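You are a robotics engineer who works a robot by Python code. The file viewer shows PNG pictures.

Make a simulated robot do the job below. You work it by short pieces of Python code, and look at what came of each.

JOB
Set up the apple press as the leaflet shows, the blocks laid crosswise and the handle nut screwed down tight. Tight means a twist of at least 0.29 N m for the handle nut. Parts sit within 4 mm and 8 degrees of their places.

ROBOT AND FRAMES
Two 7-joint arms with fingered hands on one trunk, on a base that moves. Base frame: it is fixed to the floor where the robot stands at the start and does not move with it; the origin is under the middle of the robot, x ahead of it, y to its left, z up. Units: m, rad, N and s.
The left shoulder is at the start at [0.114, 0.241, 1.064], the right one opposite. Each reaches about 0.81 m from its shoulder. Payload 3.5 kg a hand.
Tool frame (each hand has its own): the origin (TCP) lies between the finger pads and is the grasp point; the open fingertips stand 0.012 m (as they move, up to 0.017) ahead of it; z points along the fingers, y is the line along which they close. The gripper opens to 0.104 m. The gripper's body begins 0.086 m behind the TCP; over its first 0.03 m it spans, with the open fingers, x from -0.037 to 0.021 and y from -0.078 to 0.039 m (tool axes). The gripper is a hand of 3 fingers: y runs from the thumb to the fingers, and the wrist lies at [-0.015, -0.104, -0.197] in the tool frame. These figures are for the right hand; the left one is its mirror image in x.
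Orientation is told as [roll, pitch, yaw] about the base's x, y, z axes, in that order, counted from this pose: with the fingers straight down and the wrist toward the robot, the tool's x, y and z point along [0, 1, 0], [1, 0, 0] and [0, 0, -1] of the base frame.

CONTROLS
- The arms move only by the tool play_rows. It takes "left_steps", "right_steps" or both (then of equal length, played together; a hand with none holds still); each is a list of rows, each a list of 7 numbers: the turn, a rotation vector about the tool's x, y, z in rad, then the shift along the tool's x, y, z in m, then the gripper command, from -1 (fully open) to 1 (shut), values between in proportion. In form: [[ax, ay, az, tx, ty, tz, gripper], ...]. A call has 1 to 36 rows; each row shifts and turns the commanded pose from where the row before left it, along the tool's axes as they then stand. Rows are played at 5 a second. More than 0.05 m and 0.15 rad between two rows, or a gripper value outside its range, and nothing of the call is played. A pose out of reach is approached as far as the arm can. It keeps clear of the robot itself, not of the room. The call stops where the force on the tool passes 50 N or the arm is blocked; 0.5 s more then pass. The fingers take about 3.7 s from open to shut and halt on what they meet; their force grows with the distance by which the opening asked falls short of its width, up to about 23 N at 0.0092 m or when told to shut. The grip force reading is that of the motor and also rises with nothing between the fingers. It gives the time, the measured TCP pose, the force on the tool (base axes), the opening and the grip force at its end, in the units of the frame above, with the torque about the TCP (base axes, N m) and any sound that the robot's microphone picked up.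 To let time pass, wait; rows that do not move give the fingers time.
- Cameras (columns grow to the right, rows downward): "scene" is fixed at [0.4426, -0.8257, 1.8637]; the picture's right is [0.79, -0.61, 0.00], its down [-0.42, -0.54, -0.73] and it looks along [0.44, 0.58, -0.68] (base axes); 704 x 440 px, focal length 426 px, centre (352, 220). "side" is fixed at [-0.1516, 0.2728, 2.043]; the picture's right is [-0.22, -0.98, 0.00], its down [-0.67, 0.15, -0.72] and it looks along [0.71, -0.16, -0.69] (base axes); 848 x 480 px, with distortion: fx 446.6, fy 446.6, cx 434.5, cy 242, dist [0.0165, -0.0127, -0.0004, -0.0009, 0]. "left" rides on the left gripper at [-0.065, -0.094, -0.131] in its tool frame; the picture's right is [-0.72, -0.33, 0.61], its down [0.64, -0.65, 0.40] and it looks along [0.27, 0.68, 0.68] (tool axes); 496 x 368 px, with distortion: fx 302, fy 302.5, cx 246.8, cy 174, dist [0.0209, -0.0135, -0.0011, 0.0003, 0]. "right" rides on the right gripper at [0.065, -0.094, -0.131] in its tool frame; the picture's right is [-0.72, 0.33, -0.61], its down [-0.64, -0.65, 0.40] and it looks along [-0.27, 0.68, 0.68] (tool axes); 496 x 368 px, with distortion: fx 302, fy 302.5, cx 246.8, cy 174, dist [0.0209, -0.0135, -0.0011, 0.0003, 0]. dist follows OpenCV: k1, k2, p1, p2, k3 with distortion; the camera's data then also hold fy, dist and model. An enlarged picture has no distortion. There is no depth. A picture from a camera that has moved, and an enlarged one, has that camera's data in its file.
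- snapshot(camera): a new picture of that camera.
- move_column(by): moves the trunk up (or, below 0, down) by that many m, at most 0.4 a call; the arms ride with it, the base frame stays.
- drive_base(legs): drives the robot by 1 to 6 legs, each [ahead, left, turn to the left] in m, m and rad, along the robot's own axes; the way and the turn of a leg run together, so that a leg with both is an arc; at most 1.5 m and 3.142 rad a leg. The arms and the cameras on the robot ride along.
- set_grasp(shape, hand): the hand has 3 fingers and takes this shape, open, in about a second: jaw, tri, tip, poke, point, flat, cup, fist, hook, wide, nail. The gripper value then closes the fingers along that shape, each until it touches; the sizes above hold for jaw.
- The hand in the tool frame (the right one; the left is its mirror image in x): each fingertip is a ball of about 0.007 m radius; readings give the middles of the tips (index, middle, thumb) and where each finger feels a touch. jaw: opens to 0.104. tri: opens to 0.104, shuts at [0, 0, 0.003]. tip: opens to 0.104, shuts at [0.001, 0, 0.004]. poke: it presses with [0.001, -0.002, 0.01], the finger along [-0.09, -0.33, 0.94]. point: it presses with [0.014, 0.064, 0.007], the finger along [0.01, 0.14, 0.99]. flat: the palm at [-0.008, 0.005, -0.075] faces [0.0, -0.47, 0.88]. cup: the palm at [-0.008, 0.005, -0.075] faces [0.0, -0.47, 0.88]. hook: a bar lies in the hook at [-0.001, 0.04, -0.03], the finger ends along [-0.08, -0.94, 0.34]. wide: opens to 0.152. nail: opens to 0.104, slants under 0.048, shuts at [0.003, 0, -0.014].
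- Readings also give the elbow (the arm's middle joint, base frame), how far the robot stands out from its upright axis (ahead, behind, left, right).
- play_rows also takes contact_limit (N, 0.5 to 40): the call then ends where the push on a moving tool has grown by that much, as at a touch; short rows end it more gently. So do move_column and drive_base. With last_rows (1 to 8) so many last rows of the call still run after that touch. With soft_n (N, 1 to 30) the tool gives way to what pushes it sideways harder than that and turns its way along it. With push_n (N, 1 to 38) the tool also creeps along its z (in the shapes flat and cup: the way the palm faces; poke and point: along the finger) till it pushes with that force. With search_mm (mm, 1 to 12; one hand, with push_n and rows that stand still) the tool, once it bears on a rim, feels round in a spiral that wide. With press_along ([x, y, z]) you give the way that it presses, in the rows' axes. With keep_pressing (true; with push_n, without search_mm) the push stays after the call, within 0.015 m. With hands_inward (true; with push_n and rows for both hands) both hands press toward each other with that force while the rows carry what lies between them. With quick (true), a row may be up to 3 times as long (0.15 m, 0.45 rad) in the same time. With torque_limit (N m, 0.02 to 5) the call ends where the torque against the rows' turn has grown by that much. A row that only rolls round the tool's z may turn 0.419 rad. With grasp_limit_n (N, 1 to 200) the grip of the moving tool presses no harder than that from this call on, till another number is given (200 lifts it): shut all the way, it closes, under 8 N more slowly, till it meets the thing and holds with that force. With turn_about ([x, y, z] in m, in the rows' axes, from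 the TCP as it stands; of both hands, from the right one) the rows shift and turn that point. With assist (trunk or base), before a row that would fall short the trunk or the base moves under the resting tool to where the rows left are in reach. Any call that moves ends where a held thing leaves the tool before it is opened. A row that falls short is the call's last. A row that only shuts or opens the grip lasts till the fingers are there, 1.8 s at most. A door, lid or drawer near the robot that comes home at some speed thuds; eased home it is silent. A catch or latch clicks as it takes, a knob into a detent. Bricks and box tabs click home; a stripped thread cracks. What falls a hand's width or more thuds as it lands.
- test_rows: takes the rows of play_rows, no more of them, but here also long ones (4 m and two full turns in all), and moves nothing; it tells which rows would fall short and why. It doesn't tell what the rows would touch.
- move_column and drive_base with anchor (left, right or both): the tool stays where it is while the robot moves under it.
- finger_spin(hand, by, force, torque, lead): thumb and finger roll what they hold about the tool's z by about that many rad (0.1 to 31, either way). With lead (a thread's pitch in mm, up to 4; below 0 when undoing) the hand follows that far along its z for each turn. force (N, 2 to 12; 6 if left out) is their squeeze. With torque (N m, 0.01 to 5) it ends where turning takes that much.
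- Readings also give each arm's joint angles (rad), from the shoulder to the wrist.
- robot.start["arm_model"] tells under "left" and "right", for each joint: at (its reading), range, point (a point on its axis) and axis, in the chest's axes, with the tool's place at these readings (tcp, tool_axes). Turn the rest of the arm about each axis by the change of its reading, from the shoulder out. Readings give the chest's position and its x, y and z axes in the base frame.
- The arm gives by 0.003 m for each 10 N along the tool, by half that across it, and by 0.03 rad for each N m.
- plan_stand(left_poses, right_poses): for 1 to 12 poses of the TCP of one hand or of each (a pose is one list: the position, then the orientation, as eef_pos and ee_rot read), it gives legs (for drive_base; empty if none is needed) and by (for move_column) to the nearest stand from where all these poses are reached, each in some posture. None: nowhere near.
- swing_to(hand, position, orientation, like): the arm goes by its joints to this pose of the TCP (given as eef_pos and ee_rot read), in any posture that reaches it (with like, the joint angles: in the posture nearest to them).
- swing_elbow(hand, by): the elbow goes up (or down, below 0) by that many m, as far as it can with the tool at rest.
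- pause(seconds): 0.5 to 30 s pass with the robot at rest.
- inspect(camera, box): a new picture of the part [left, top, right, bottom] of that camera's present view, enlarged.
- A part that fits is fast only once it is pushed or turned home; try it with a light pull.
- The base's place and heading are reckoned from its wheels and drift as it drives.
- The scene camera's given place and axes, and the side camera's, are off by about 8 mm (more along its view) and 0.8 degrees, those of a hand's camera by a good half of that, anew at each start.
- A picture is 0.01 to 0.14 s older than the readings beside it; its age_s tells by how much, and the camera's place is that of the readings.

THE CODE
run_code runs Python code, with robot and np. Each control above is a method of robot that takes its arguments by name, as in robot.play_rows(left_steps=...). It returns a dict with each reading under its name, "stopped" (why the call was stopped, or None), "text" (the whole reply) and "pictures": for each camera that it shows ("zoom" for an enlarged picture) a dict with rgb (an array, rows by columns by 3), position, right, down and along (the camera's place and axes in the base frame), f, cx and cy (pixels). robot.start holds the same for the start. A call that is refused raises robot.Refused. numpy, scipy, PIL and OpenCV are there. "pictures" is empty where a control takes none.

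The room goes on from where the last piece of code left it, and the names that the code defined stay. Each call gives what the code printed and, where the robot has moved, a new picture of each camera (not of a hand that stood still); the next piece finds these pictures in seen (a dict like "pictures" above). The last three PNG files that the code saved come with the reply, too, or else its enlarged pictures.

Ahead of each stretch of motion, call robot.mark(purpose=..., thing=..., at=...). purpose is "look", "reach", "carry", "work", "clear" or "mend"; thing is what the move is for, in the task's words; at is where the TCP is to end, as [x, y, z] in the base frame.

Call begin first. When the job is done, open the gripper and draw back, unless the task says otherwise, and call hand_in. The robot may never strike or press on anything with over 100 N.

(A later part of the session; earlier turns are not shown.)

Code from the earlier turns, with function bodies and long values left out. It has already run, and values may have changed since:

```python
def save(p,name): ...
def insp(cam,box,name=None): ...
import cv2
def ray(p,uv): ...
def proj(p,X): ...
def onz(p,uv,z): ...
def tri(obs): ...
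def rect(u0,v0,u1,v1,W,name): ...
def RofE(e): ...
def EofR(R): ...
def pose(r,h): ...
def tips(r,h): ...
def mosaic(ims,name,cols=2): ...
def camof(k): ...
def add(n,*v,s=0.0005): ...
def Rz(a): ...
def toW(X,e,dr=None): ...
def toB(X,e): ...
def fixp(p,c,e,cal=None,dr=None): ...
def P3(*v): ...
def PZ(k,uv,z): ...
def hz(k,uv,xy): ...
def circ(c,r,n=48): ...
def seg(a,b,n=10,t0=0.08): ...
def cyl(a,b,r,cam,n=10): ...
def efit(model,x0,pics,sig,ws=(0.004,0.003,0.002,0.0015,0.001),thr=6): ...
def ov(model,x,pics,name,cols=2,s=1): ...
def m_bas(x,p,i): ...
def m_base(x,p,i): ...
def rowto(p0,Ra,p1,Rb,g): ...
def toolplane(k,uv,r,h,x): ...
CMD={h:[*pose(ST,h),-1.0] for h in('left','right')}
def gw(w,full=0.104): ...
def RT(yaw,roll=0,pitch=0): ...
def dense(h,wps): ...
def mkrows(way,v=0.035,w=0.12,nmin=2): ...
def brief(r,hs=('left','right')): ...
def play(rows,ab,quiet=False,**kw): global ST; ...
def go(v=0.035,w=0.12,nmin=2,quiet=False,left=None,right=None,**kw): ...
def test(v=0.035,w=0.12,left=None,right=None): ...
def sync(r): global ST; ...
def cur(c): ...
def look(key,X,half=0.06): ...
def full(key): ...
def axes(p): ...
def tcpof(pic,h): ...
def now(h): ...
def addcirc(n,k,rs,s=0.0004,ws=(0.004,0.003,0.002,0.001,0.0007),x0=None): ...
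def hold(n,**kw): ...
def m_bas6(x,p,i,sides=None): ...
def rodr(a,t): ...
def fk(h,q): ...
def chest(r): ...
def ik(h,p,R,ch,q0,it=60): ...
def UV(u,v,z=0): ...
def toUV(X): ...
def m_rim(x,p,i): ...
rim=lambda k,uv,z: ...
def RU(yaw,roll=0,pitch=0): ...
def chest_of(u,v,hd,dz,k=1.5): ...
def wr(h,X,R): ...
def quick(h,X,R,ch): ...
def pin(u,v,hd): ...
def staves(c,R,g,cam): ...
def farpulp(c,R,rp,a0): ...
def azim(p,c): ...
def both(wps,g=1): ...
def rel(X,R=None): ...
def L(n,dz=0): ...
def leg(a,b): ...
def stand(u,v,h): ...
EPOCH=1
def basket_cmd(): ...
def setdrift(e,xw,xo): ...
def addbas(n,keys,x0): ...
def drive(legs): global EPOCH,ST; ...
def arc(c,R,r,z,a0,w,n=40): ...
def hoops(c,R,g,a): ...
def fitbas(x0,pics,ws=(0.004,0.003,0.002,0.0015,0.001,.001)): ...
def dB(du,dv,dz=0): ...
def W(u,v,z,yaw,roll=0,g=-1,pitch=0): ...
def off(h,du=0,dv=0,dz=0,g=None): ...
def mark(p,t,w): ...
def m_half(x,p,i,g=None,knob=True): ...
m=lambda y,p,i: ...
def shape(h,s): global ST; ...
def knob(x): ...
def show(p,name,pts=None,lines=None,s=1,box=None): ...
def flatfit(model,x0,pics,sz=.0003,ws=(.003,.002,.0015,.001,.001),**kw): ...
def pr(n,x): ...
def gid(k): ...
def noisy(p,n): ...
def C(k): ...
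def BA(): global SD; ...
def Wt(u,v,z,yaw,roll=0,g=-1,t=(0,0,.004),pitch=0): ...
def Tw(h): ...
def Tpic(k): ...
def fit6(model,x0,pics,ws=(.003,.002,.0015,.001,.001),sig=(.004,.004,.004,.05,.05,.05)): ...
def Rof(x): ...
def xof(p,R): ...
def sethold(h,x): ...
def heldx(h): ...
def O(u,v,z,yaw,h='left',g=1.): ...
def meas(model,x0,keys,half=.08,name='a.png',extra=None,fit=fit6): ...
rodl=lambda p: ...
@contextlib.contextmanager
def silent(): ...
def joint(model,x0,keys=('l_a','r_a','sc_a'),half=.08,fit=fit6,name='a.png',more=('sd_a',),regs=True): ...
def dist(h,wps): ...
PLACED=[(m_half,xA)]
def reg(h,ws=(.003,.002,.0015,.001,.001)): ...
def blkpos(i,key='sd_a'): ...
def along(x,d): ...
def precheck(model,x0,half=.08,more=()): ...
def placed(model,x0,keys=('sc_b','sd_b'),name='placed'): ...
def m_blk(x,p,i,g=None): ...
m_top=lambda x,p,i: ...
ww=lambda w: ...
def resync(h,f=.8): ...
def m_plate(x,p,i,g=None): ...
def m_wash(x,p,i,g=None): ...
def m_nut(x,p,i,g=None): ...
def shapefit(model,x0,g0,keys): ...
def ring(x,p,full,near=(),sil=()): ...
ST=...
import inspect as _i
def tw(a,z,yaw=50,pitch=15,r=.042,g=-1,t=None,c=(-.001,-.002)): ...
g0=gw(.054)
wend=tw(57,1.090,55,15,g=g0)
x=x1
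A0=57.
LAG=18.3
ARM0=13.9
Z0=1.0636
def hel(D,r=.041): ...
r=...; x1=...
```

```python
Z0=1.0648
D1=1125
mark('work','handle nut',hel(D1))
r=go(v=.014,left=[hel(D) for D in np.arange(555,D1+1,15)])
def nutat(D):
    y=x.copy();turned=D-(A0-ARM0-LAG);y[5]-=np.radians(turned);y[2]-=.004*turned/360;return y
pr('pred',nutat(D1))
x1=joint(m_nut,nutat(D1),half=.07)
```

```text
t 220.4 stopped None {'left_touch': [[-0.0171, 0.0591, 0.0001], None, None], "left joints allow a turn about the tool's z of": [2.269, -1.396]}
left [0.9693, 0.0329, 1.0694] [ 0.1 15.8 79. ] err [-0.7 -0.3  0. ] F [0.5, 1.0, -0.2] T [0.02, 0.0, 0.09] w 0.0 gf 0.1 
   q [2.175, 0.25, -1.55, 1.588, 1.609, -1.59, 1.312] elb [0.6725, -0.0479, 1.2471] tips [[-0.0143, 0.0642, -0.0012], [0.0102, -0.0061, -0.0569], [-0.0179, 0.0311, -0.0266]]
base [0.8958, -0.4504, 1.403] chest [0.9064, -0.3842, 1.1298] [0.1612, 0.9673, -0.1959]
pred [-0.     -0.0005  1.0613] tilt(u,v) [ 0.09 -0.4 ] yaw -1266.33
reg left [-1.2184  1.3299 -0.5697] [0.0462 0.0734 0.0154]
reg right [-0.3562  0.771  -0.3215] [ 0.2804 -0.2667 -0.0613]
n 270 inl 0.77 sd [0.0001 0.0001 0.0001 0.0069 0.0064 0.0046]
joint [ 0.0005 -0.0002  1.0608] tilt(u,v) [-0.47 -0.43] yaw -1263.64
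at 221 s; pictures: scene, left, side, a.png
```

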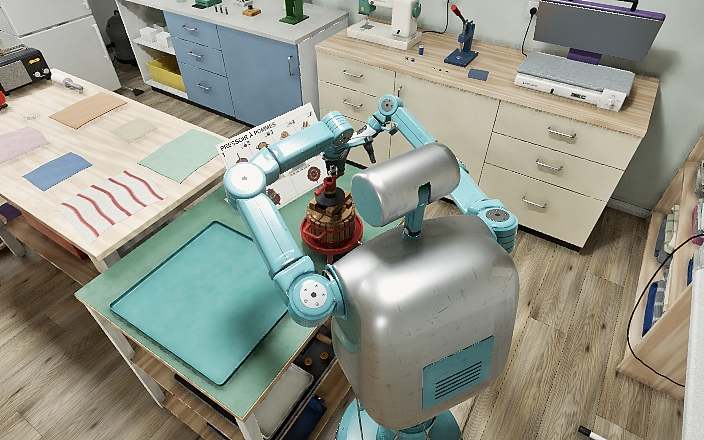

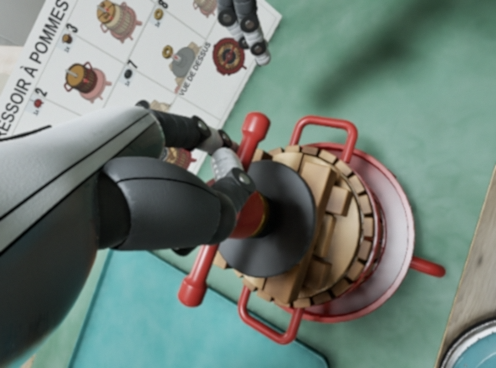

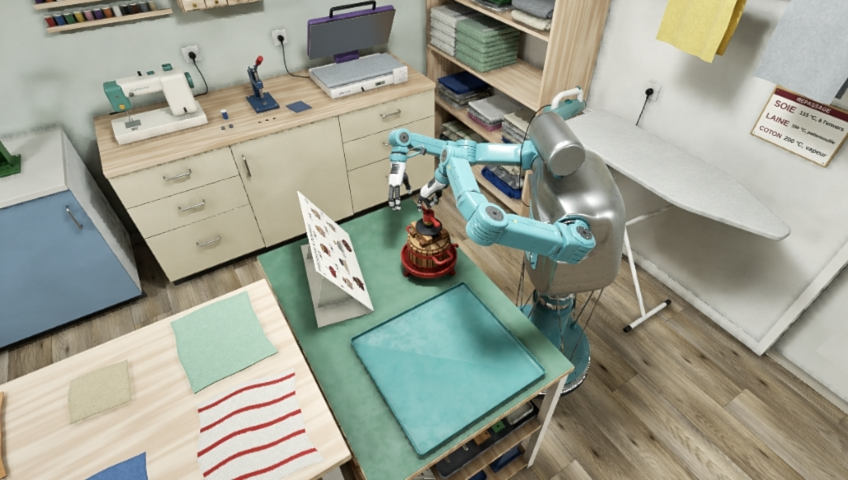

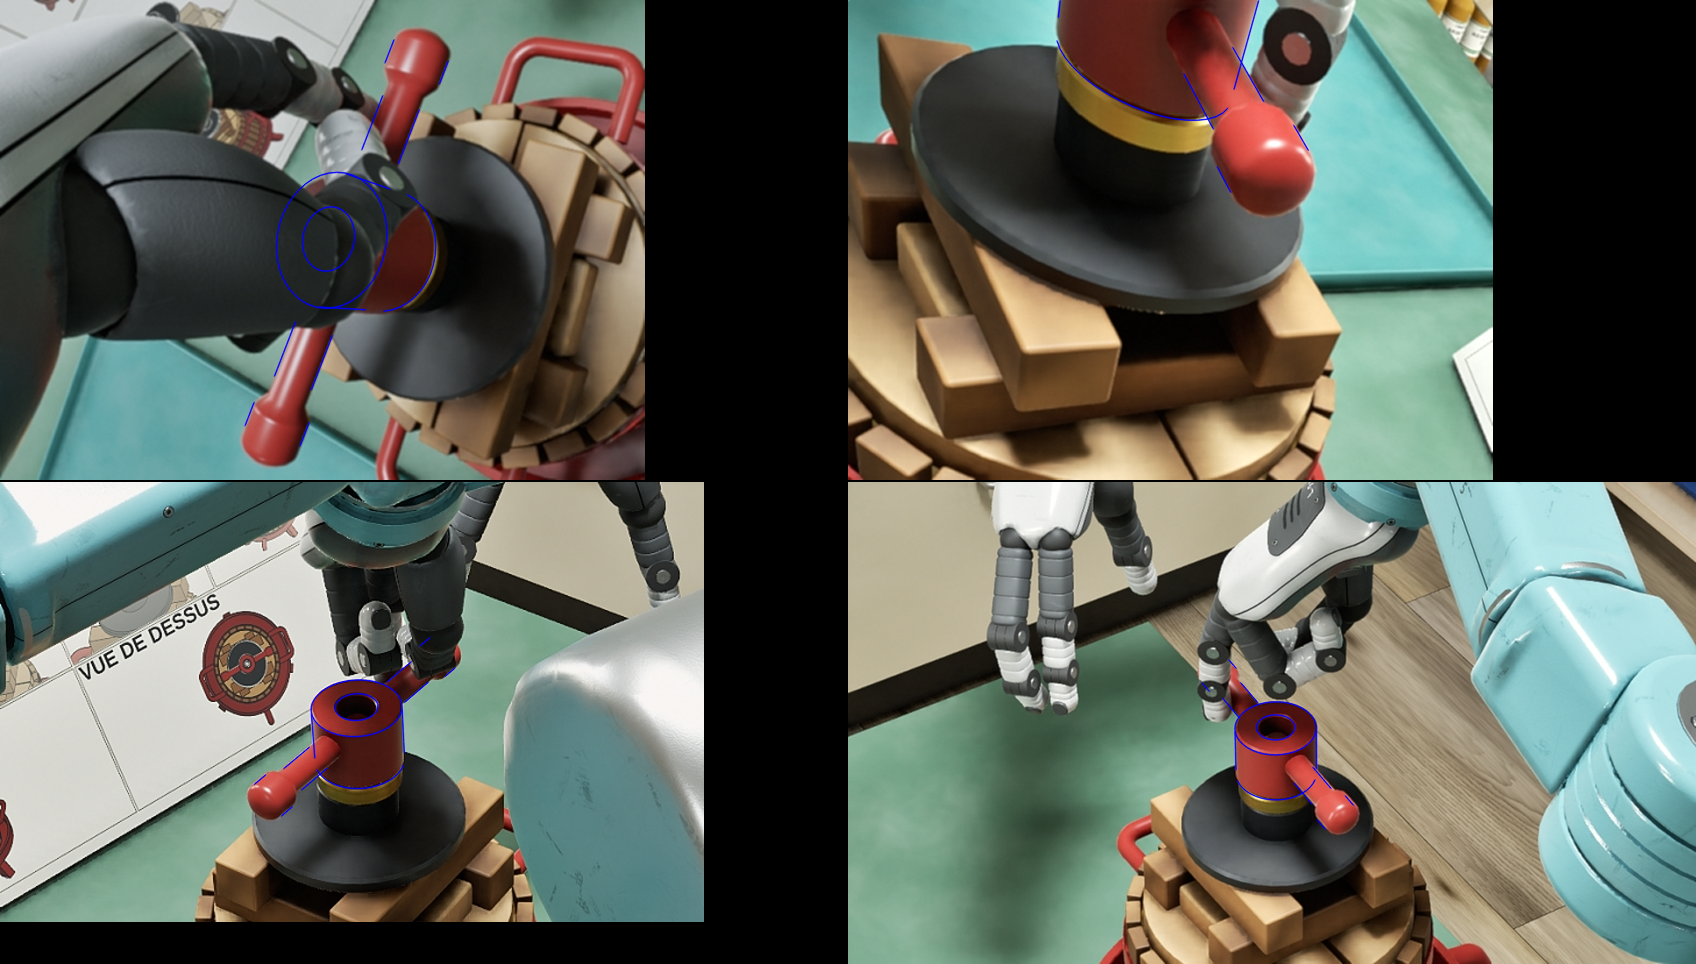

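```python
p=look('r_g',UV(0,0,1.03),.024)
wx=[q for m,q in PLACED if m is m_wash][0]
mosaic([show(p,None,None,None,s=1.7),show(p,None,None,list(m_nut(x1,p,0))+list(m_wash(wx,p,0)),s=1.7)],'a.png')
print(toUV(p['position']))
```

```text
[ 0.194  -0.0994  1.1535]
at 221 s; pictures: a.png
```

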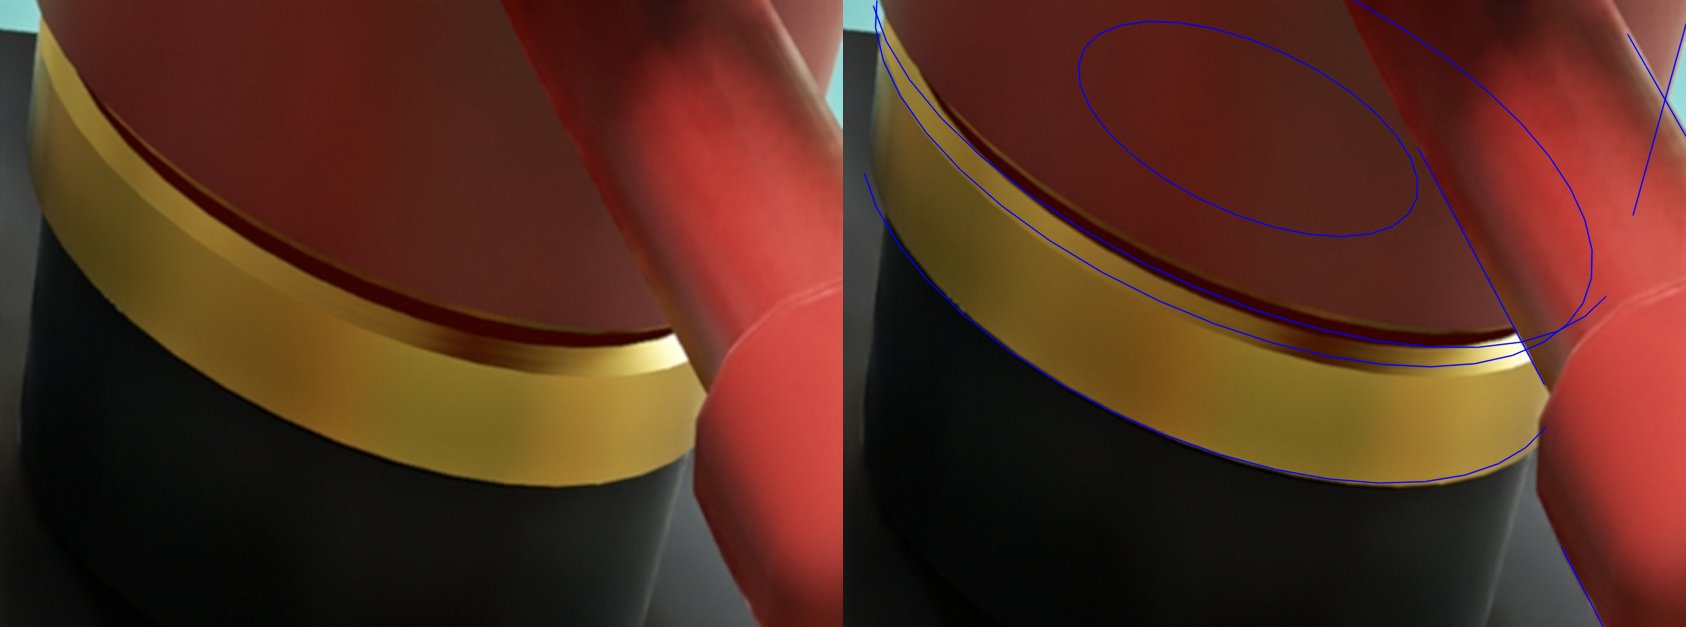

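```python
D2=D1+190
mark('work','handle nut',hel(D2))
r=go(v=.004,left=[hel(D) for D in np.arange(D1+10,D2+1,10)],contact_limit=3)
def fang():
    p,R=pose(ST,'left');q=toUV(toW(p+R@np.array(ST['left_fingertips'][0]),EPOCH));return q,np.degrees(np.arctan2(q[1]+.002,q[0]+.001))
q,a=fang();D=D1+((A0-D1-a)%360);print(q,a,D,D-D1)
pr('pred',nutat(D))
x1=joint(m_nut,nutat(D),half=.07)
p=look('r_g',UV(0,0,1.03),.024);show(p,'b.png',s=1.7)
```

```text
t 227.7 stopped stopped in row 33 (left hand): the force on the tool changed by as much as was asked; the commanded pose now lies on the row's line, as far along as the tool got {'left_touch': [[-0.0104, 0.069, -0.0035], None, None], "left joints allow a turn about the tool's z of": [2.793, -1.92], 'stopped in row 33 (left hand)': "the force on the tool changed by as much as was asked; the commanded pose now lies on the row's line, as far along as the tool got"}
left [0.907, -0.0193, 1.0653] [-0.1 15.9 78.3] err [  7.3 -10.9  -2. ] F [-0.2, -1.4, 0.4] T [-0.04, 0.03, -0.04] w 0.0 gf 0.1 
   q [2.201, 0.468, -1.503, 1.958, 1.663, -1.625, 1.461] elb [0.6095, -0.0562, 1.2469] tips [[-0.0133, 0.0624, 0.0018], [0.0102, -0.0061, -0.0569], [-0.0179, 0.0311, -0.0266]]
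base [0.8958, -0.4504, 1.403] chest [0.9065, -0.3844, 1.1296] [0.1611, 0.9673, -0.1959]
[-0.0414 -0.0185  1.0465] -157.75343307113297 1294.753433071133 169.75343307113303
pred [-0.     -0.0005  1.0594] tilt(u,v) [ 0.09 -0.4 ] yaw -1436.09
reg left [ 0.5693  1.4021 -1.3865] [ 0.0344  0.133  -0.1959]
reg right [-0.173   0.5571 -0.1474] [ 0.1162 -0.2293  0.0443]
n 231 inl 0.78 sd [0.0001 0.0001 0.0002 0.0058 0.006  0.0047]
joint [ 0.     -0.0008  1.0594] tilt(u,v) [ 1.19 -0.32] yaw -1435.33
at 228 s; pictures: scene, left, side, a.png, b.png
```

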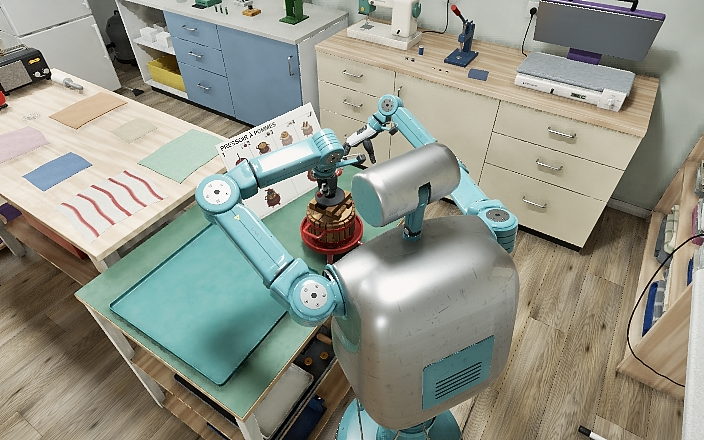

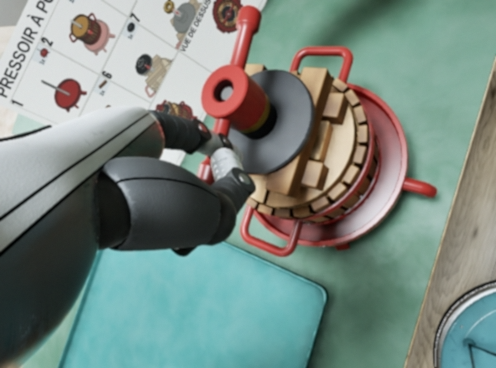

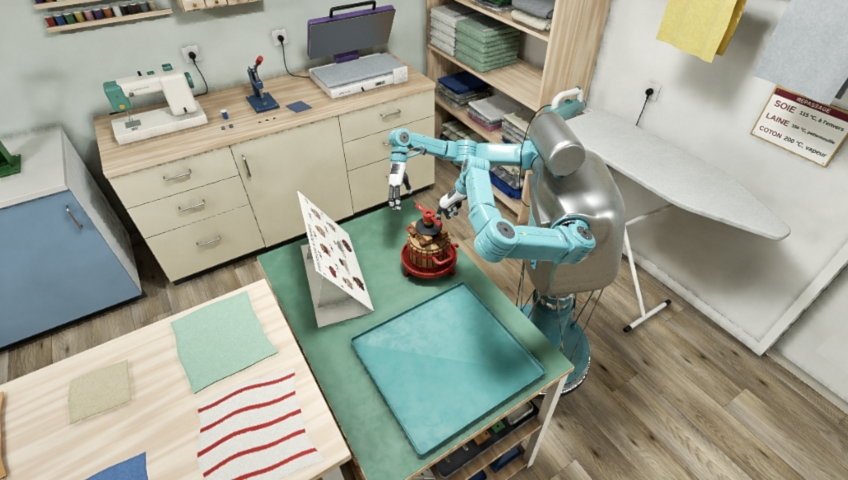

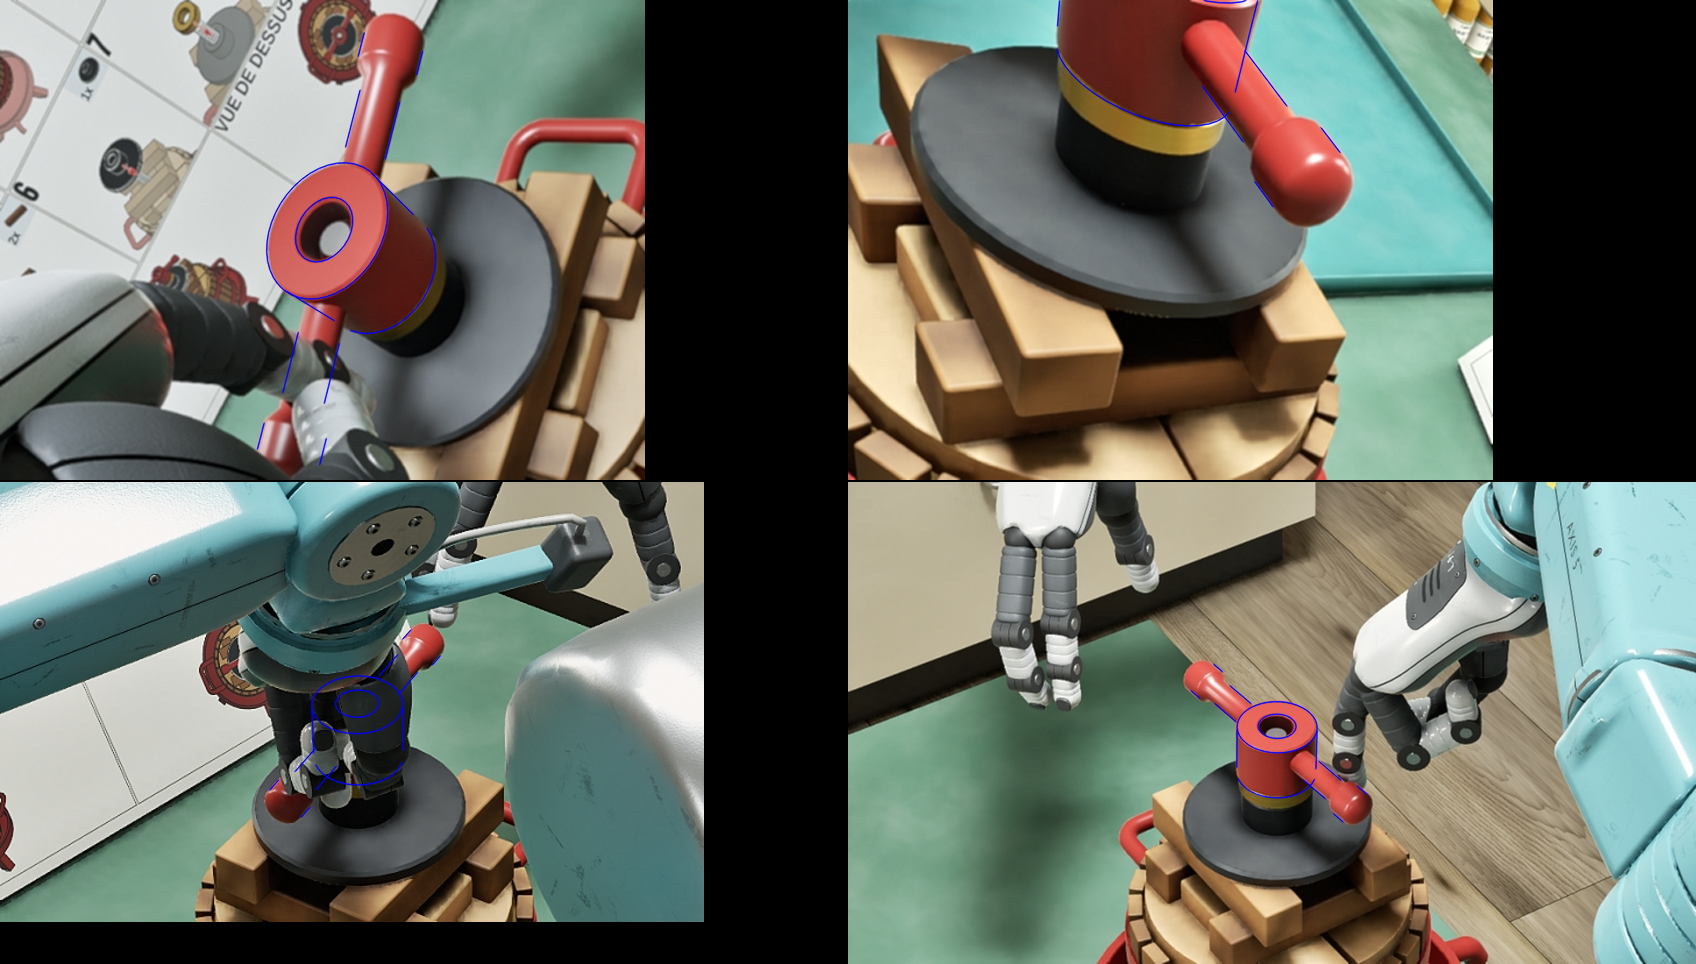

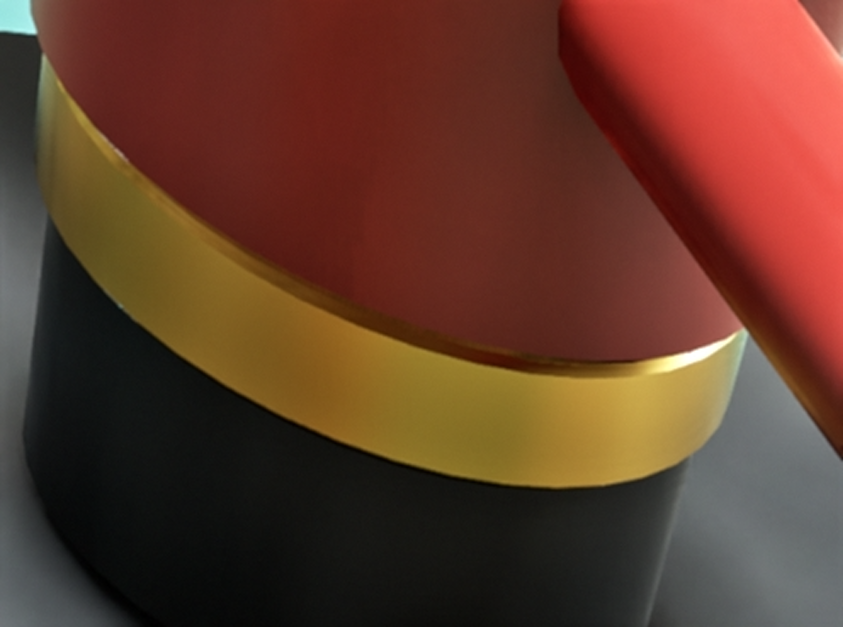

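```python
x=x1.copy();x[5]=(x[5]+np.pi)%(2*np.pi)-np.pi;pr('nut',x)
YG=82
wg=W(-.0003,-.0018,1.0535,YG,0,gw(.052))
wa=W(-.001,-.002,1.092,YG,0,-1)
wp=[off('left',.001,-.004,.026),wa,wg]
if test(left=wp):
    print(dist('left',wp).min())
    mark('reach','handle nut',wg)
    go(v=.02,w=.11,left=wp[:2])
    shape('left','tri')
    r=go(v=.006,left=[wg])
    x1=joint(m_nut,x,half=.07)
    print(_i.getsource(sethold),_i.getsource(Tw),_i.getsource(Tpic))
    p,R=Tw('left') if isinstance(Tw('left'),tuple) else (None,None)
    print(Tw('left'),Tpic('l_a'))
```

```text
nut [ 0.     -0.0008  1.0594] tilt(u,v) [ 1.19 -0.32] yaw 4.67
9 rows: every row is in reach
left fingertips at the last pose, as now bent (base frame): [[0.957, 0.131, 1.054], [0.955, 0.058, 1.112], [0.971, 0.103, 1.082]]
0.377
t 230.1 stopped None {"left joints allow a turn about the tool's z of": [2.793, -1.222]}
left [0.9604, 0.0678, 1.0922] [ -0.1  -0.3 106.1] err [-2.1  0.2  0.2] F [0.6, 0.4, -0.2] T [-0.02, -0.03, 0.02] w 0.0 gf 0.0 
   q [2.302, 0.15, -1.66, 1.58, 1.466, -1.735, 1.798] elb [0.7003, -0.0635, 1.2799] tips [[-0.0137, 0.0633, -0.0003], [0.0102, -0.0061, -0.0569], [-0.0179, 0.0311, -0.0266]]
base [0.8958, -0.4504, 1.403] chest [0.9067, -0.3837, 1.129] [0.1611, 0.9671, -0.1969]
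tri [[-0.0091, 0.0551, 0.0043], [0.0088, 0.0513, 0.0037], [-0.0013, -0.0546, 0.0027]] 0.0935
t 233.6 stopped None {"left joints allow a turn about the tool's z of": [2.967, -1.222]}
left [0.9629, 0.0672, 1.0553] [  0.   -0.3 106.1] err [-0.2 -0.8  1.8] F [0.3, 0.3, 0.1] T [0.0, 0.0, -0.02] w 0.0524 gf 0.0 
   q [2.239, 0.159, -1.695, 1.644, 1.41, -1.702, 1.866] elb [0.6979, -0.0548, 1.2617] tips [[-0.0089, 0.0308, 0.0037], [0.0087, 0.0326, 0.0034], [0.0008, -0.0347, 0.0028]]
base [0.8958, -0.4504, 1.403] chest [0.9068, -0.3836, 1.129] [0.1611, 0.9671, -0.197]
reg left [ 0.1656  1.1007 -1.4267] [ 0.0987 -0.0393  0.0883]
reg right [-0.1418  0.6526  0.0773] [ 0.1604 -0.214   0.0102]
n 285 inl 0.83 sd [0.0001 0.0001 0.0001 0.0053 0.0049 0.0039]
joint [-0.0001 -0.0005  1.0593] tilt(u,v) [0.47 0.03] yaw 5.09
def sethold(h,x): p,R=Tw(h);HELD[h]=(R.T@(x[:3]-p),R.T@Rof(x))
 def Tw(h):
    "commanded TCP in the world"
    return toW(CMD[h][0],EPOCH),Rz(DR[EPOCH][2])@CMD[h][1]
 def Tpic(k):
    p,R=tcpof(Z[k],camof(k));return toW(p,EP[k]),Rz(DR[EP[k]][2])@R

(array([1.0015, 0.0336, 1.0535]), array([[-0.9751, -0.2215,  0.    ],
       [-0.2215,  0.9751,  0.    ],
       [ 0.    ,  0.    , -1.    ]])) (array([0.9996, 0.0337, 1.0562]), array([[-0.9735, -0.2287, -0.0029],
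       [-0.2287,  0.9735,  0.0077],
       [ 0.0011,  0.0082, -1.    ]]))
at 234 s; pictures: scene, left, side, a.png
```

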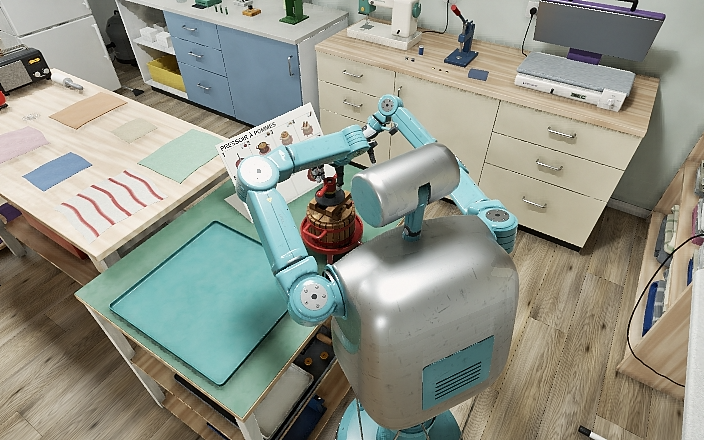

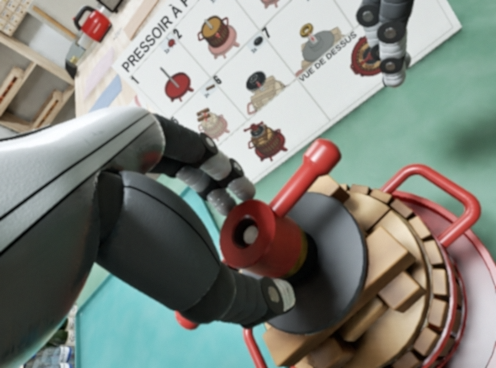

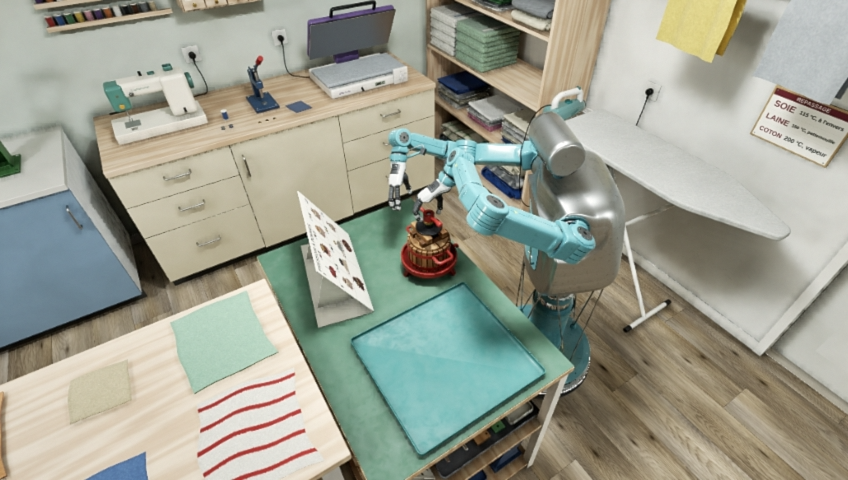

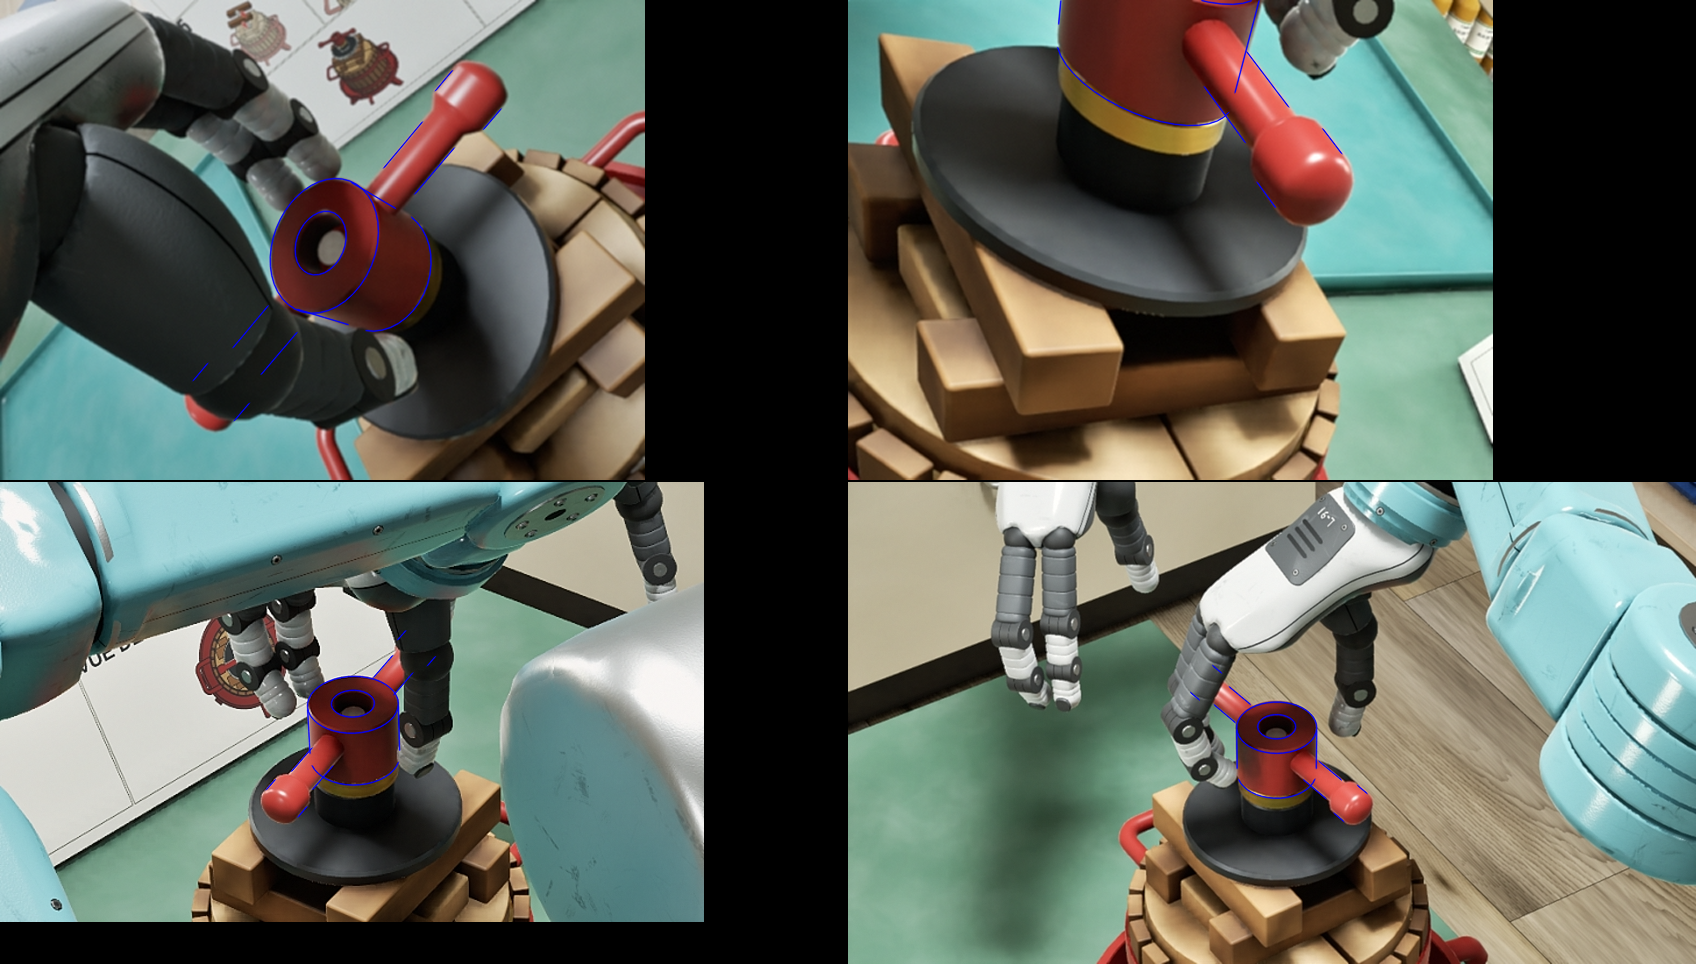

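```python
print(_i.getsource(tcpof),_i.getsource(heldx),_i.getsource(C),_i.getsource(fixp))
pt,Rt=tcpof(C('l_a'),'left');print('hub top in tool',Rt.T@(x1[:3]-pt),toUV(pt))
REF={k:look(k+'_ref',UV(0,0,.95),.15) for k in('sd','sc')}
REF['r']=look('r_ref',UV(0,0,.96),.11)
mosaic([show(p,None) for p in REF.values()],'a.png')
```

```text
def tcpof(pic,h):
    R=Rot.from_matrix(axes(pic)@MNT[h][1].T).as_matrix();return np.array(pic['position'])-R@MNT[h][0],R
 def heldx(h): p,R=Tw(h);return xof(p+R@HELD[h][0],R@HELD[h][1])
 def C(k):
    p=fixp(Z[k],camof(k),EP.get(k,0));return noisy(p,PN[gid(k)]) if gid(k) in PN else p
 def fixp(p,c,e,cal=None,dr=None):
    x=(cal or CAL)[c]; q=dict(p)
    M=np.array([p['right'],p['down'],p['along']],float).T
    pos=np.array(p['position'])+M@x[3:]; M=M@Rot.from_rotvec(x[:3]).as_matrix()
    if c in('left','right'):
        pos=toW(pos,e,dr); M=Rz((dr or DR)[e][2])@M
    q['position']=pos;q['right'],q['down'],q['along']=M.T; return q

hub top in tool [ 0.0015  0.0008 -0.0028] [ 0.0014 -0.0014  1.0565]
at 234 s; pictures: a.png
```

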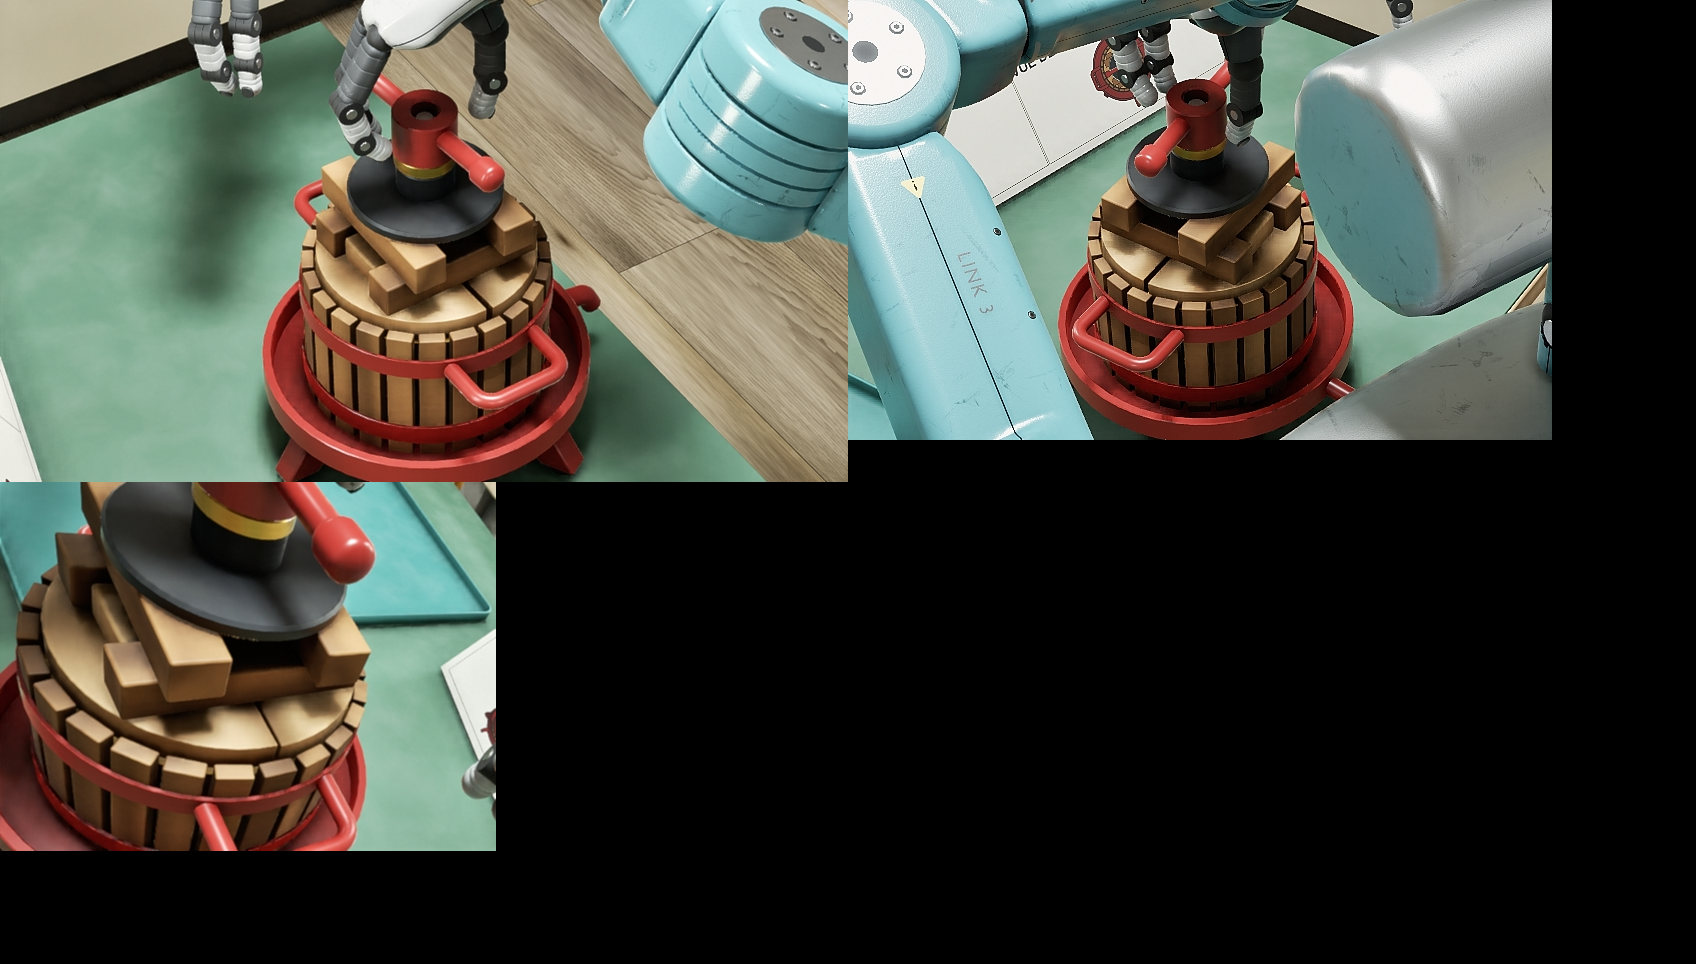

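```python
w1=off('left',-.0012,0,-.004,gw(.044))
mark('reach','handle nut',w1)
go(left=[w1],quiet=True)
r=hold(3,left=1.,grasp_limit_n=23)
print(r['left_touch'])
```

```text
t 236.2 stopped None {'left_mean force': [-0.57, 0.07, 0.22], 'left_touch': [[-0.008, 0.0191, 0.0035], [0.0063, 0.0172, 0.004], [-0.0001, -0.0193, 0.0036]], 'right_mean force': [0.06, 0.1, 0.14], "left joints allow a turn about the tool's z of": [2.967, -1.396]}
left [0.9609, 0.0661, 1.052] [  0.   -0.3 106.1] err [-1.1 -1.4  2.5] F [0.1, -1.5, -0.3] T [0.01, 0.01, 0.03] w 0.0306 gf 21.9 
   q [2.232, 0.164, -1.698, 1.655, 1.403, -1.698, 1.874] elb [0.6978, -0.0544, 1.258] tips [[-0.0088, 0.0228, 0.0044], [0.0089, 0.0207, 0.004], [0.0005, -0.0244, 0.0027]]
base [0.8958, -0.4504, 1.403] chest [0.9068, -0.3837, 1.129] [0.1611, 0.9671, -0.1969]
[[-0.008, 0.0191, 0.0035], [0.0063, 0.0172, 0.004], [-0.0001, -0.0193, 0.0036]]
at 236 s; pictures: scene, left, side
```

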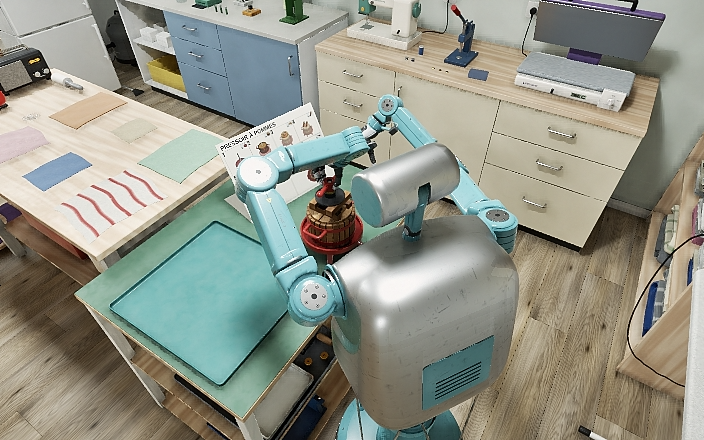

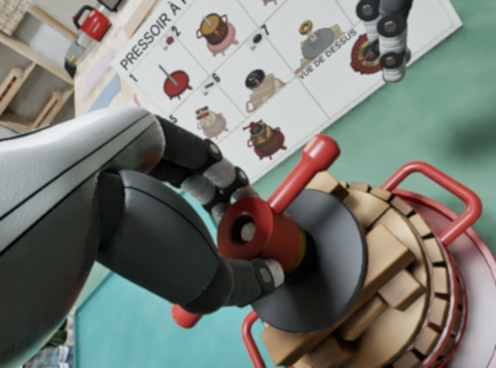

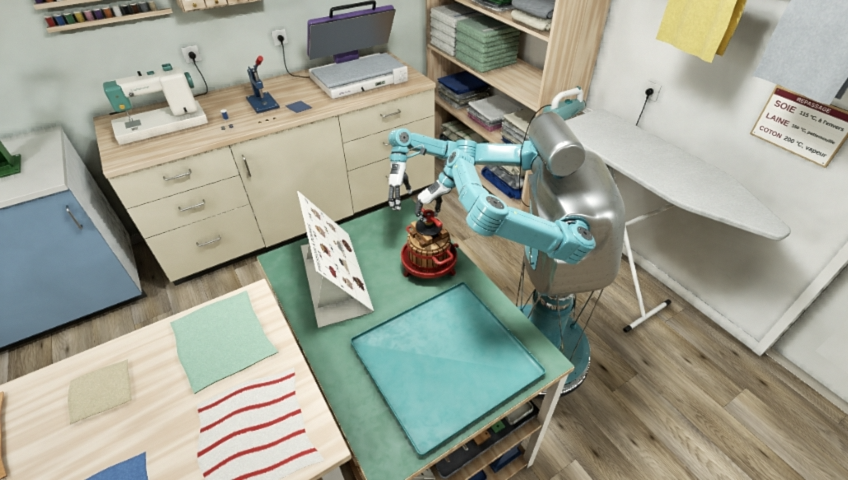

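```python
def twist(n,a,tl):
    global ST
    r=robot.play_rows(left_steps=[[0,0,a,0,0,a*.004/(2*np.pi),1.]]*n,torque_limit=tl,turn_about=[0,-.001,0]);ST=r
    brief(r,['left']);CMD['left'][:2]=pose(r,'left');return r
def cmp():
    N={k:look(k+'_n',UV(0,0,.95),.15) for k in('sd','sc')};N['r']=look('r_n',UV(0,0,.96),.11)
    ims=[]
    for k in N:
        a=cv2.cvtColor(np.asarray(REF[k]['rgb']).astype(np.uint8),cv2.COLOR_RGB2GRAY);b=cv2.cvtColor(np.asarray(N[k]['rgb']).astype(np.uint8),cv2.COLOR_RGB2GRAY)
        ims.append(np.dstack([a,b,b]))
    mosaic(ims,'b.png')
mark('work','handle nut',CMD['left'])
r=twist(10,.035,.37)
y=x1.copy();y[5]-=np.radians(106.1)-r['left_ee_rot'][2]-.05
x2=joint(m_nut,y,half=.07);cmp()
```

```text
t 239.3 stopped None {'left_touch': [[-0.0071, 0.0199, 0.0041], [0.0064, 0.0164, 0.0029], [-0.0011, -0.0188, 0.0024]], "left joints allow a turn about the tool's z of": [2.618, -1.745]}
left [0.9606, 0.0664, 1.0518] [ 0.2 -0.5 86.6] err [-1.4 -1.1  2.3] F [-0.4, 0.5, 0.2] T [0.03, 0.01, 0.28] w 0.0291 gf 23.1 
   q [2.211, 0.283, -1.674, 1.772, 1.34, -1.522, 1.593] elb [0.6614, -0.0511, 1.2511] tips [[-0.0093, 0.0237, 0.0033], [0.01, 0.0201, 0.0041], [-0.0026, -0.0244, 0.0036]]
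base [0.8958, -0.4504, 1.403] chest [0.9062, -0.3852, 1.1298] [0.1612, 0.9673, -0.1956]
reg left [ 0.2233  1.4628 -2.1738] [-0.1744  0.0887  0.1535]
reg right [-0.1768  0.5934  0.2785] [ 0.0204 -0.0411  0.1716]
n 210 inl 0.77 sd [0.0001 0.0001 0.0001 0.006  0.0055 0.0052]
joint [0.0002 0.0001 1.0588] tilt(u,v) [0.53 0.48] yaw -9.27
at 239 s; pictures: scene, left, side, a.png, b.png
```

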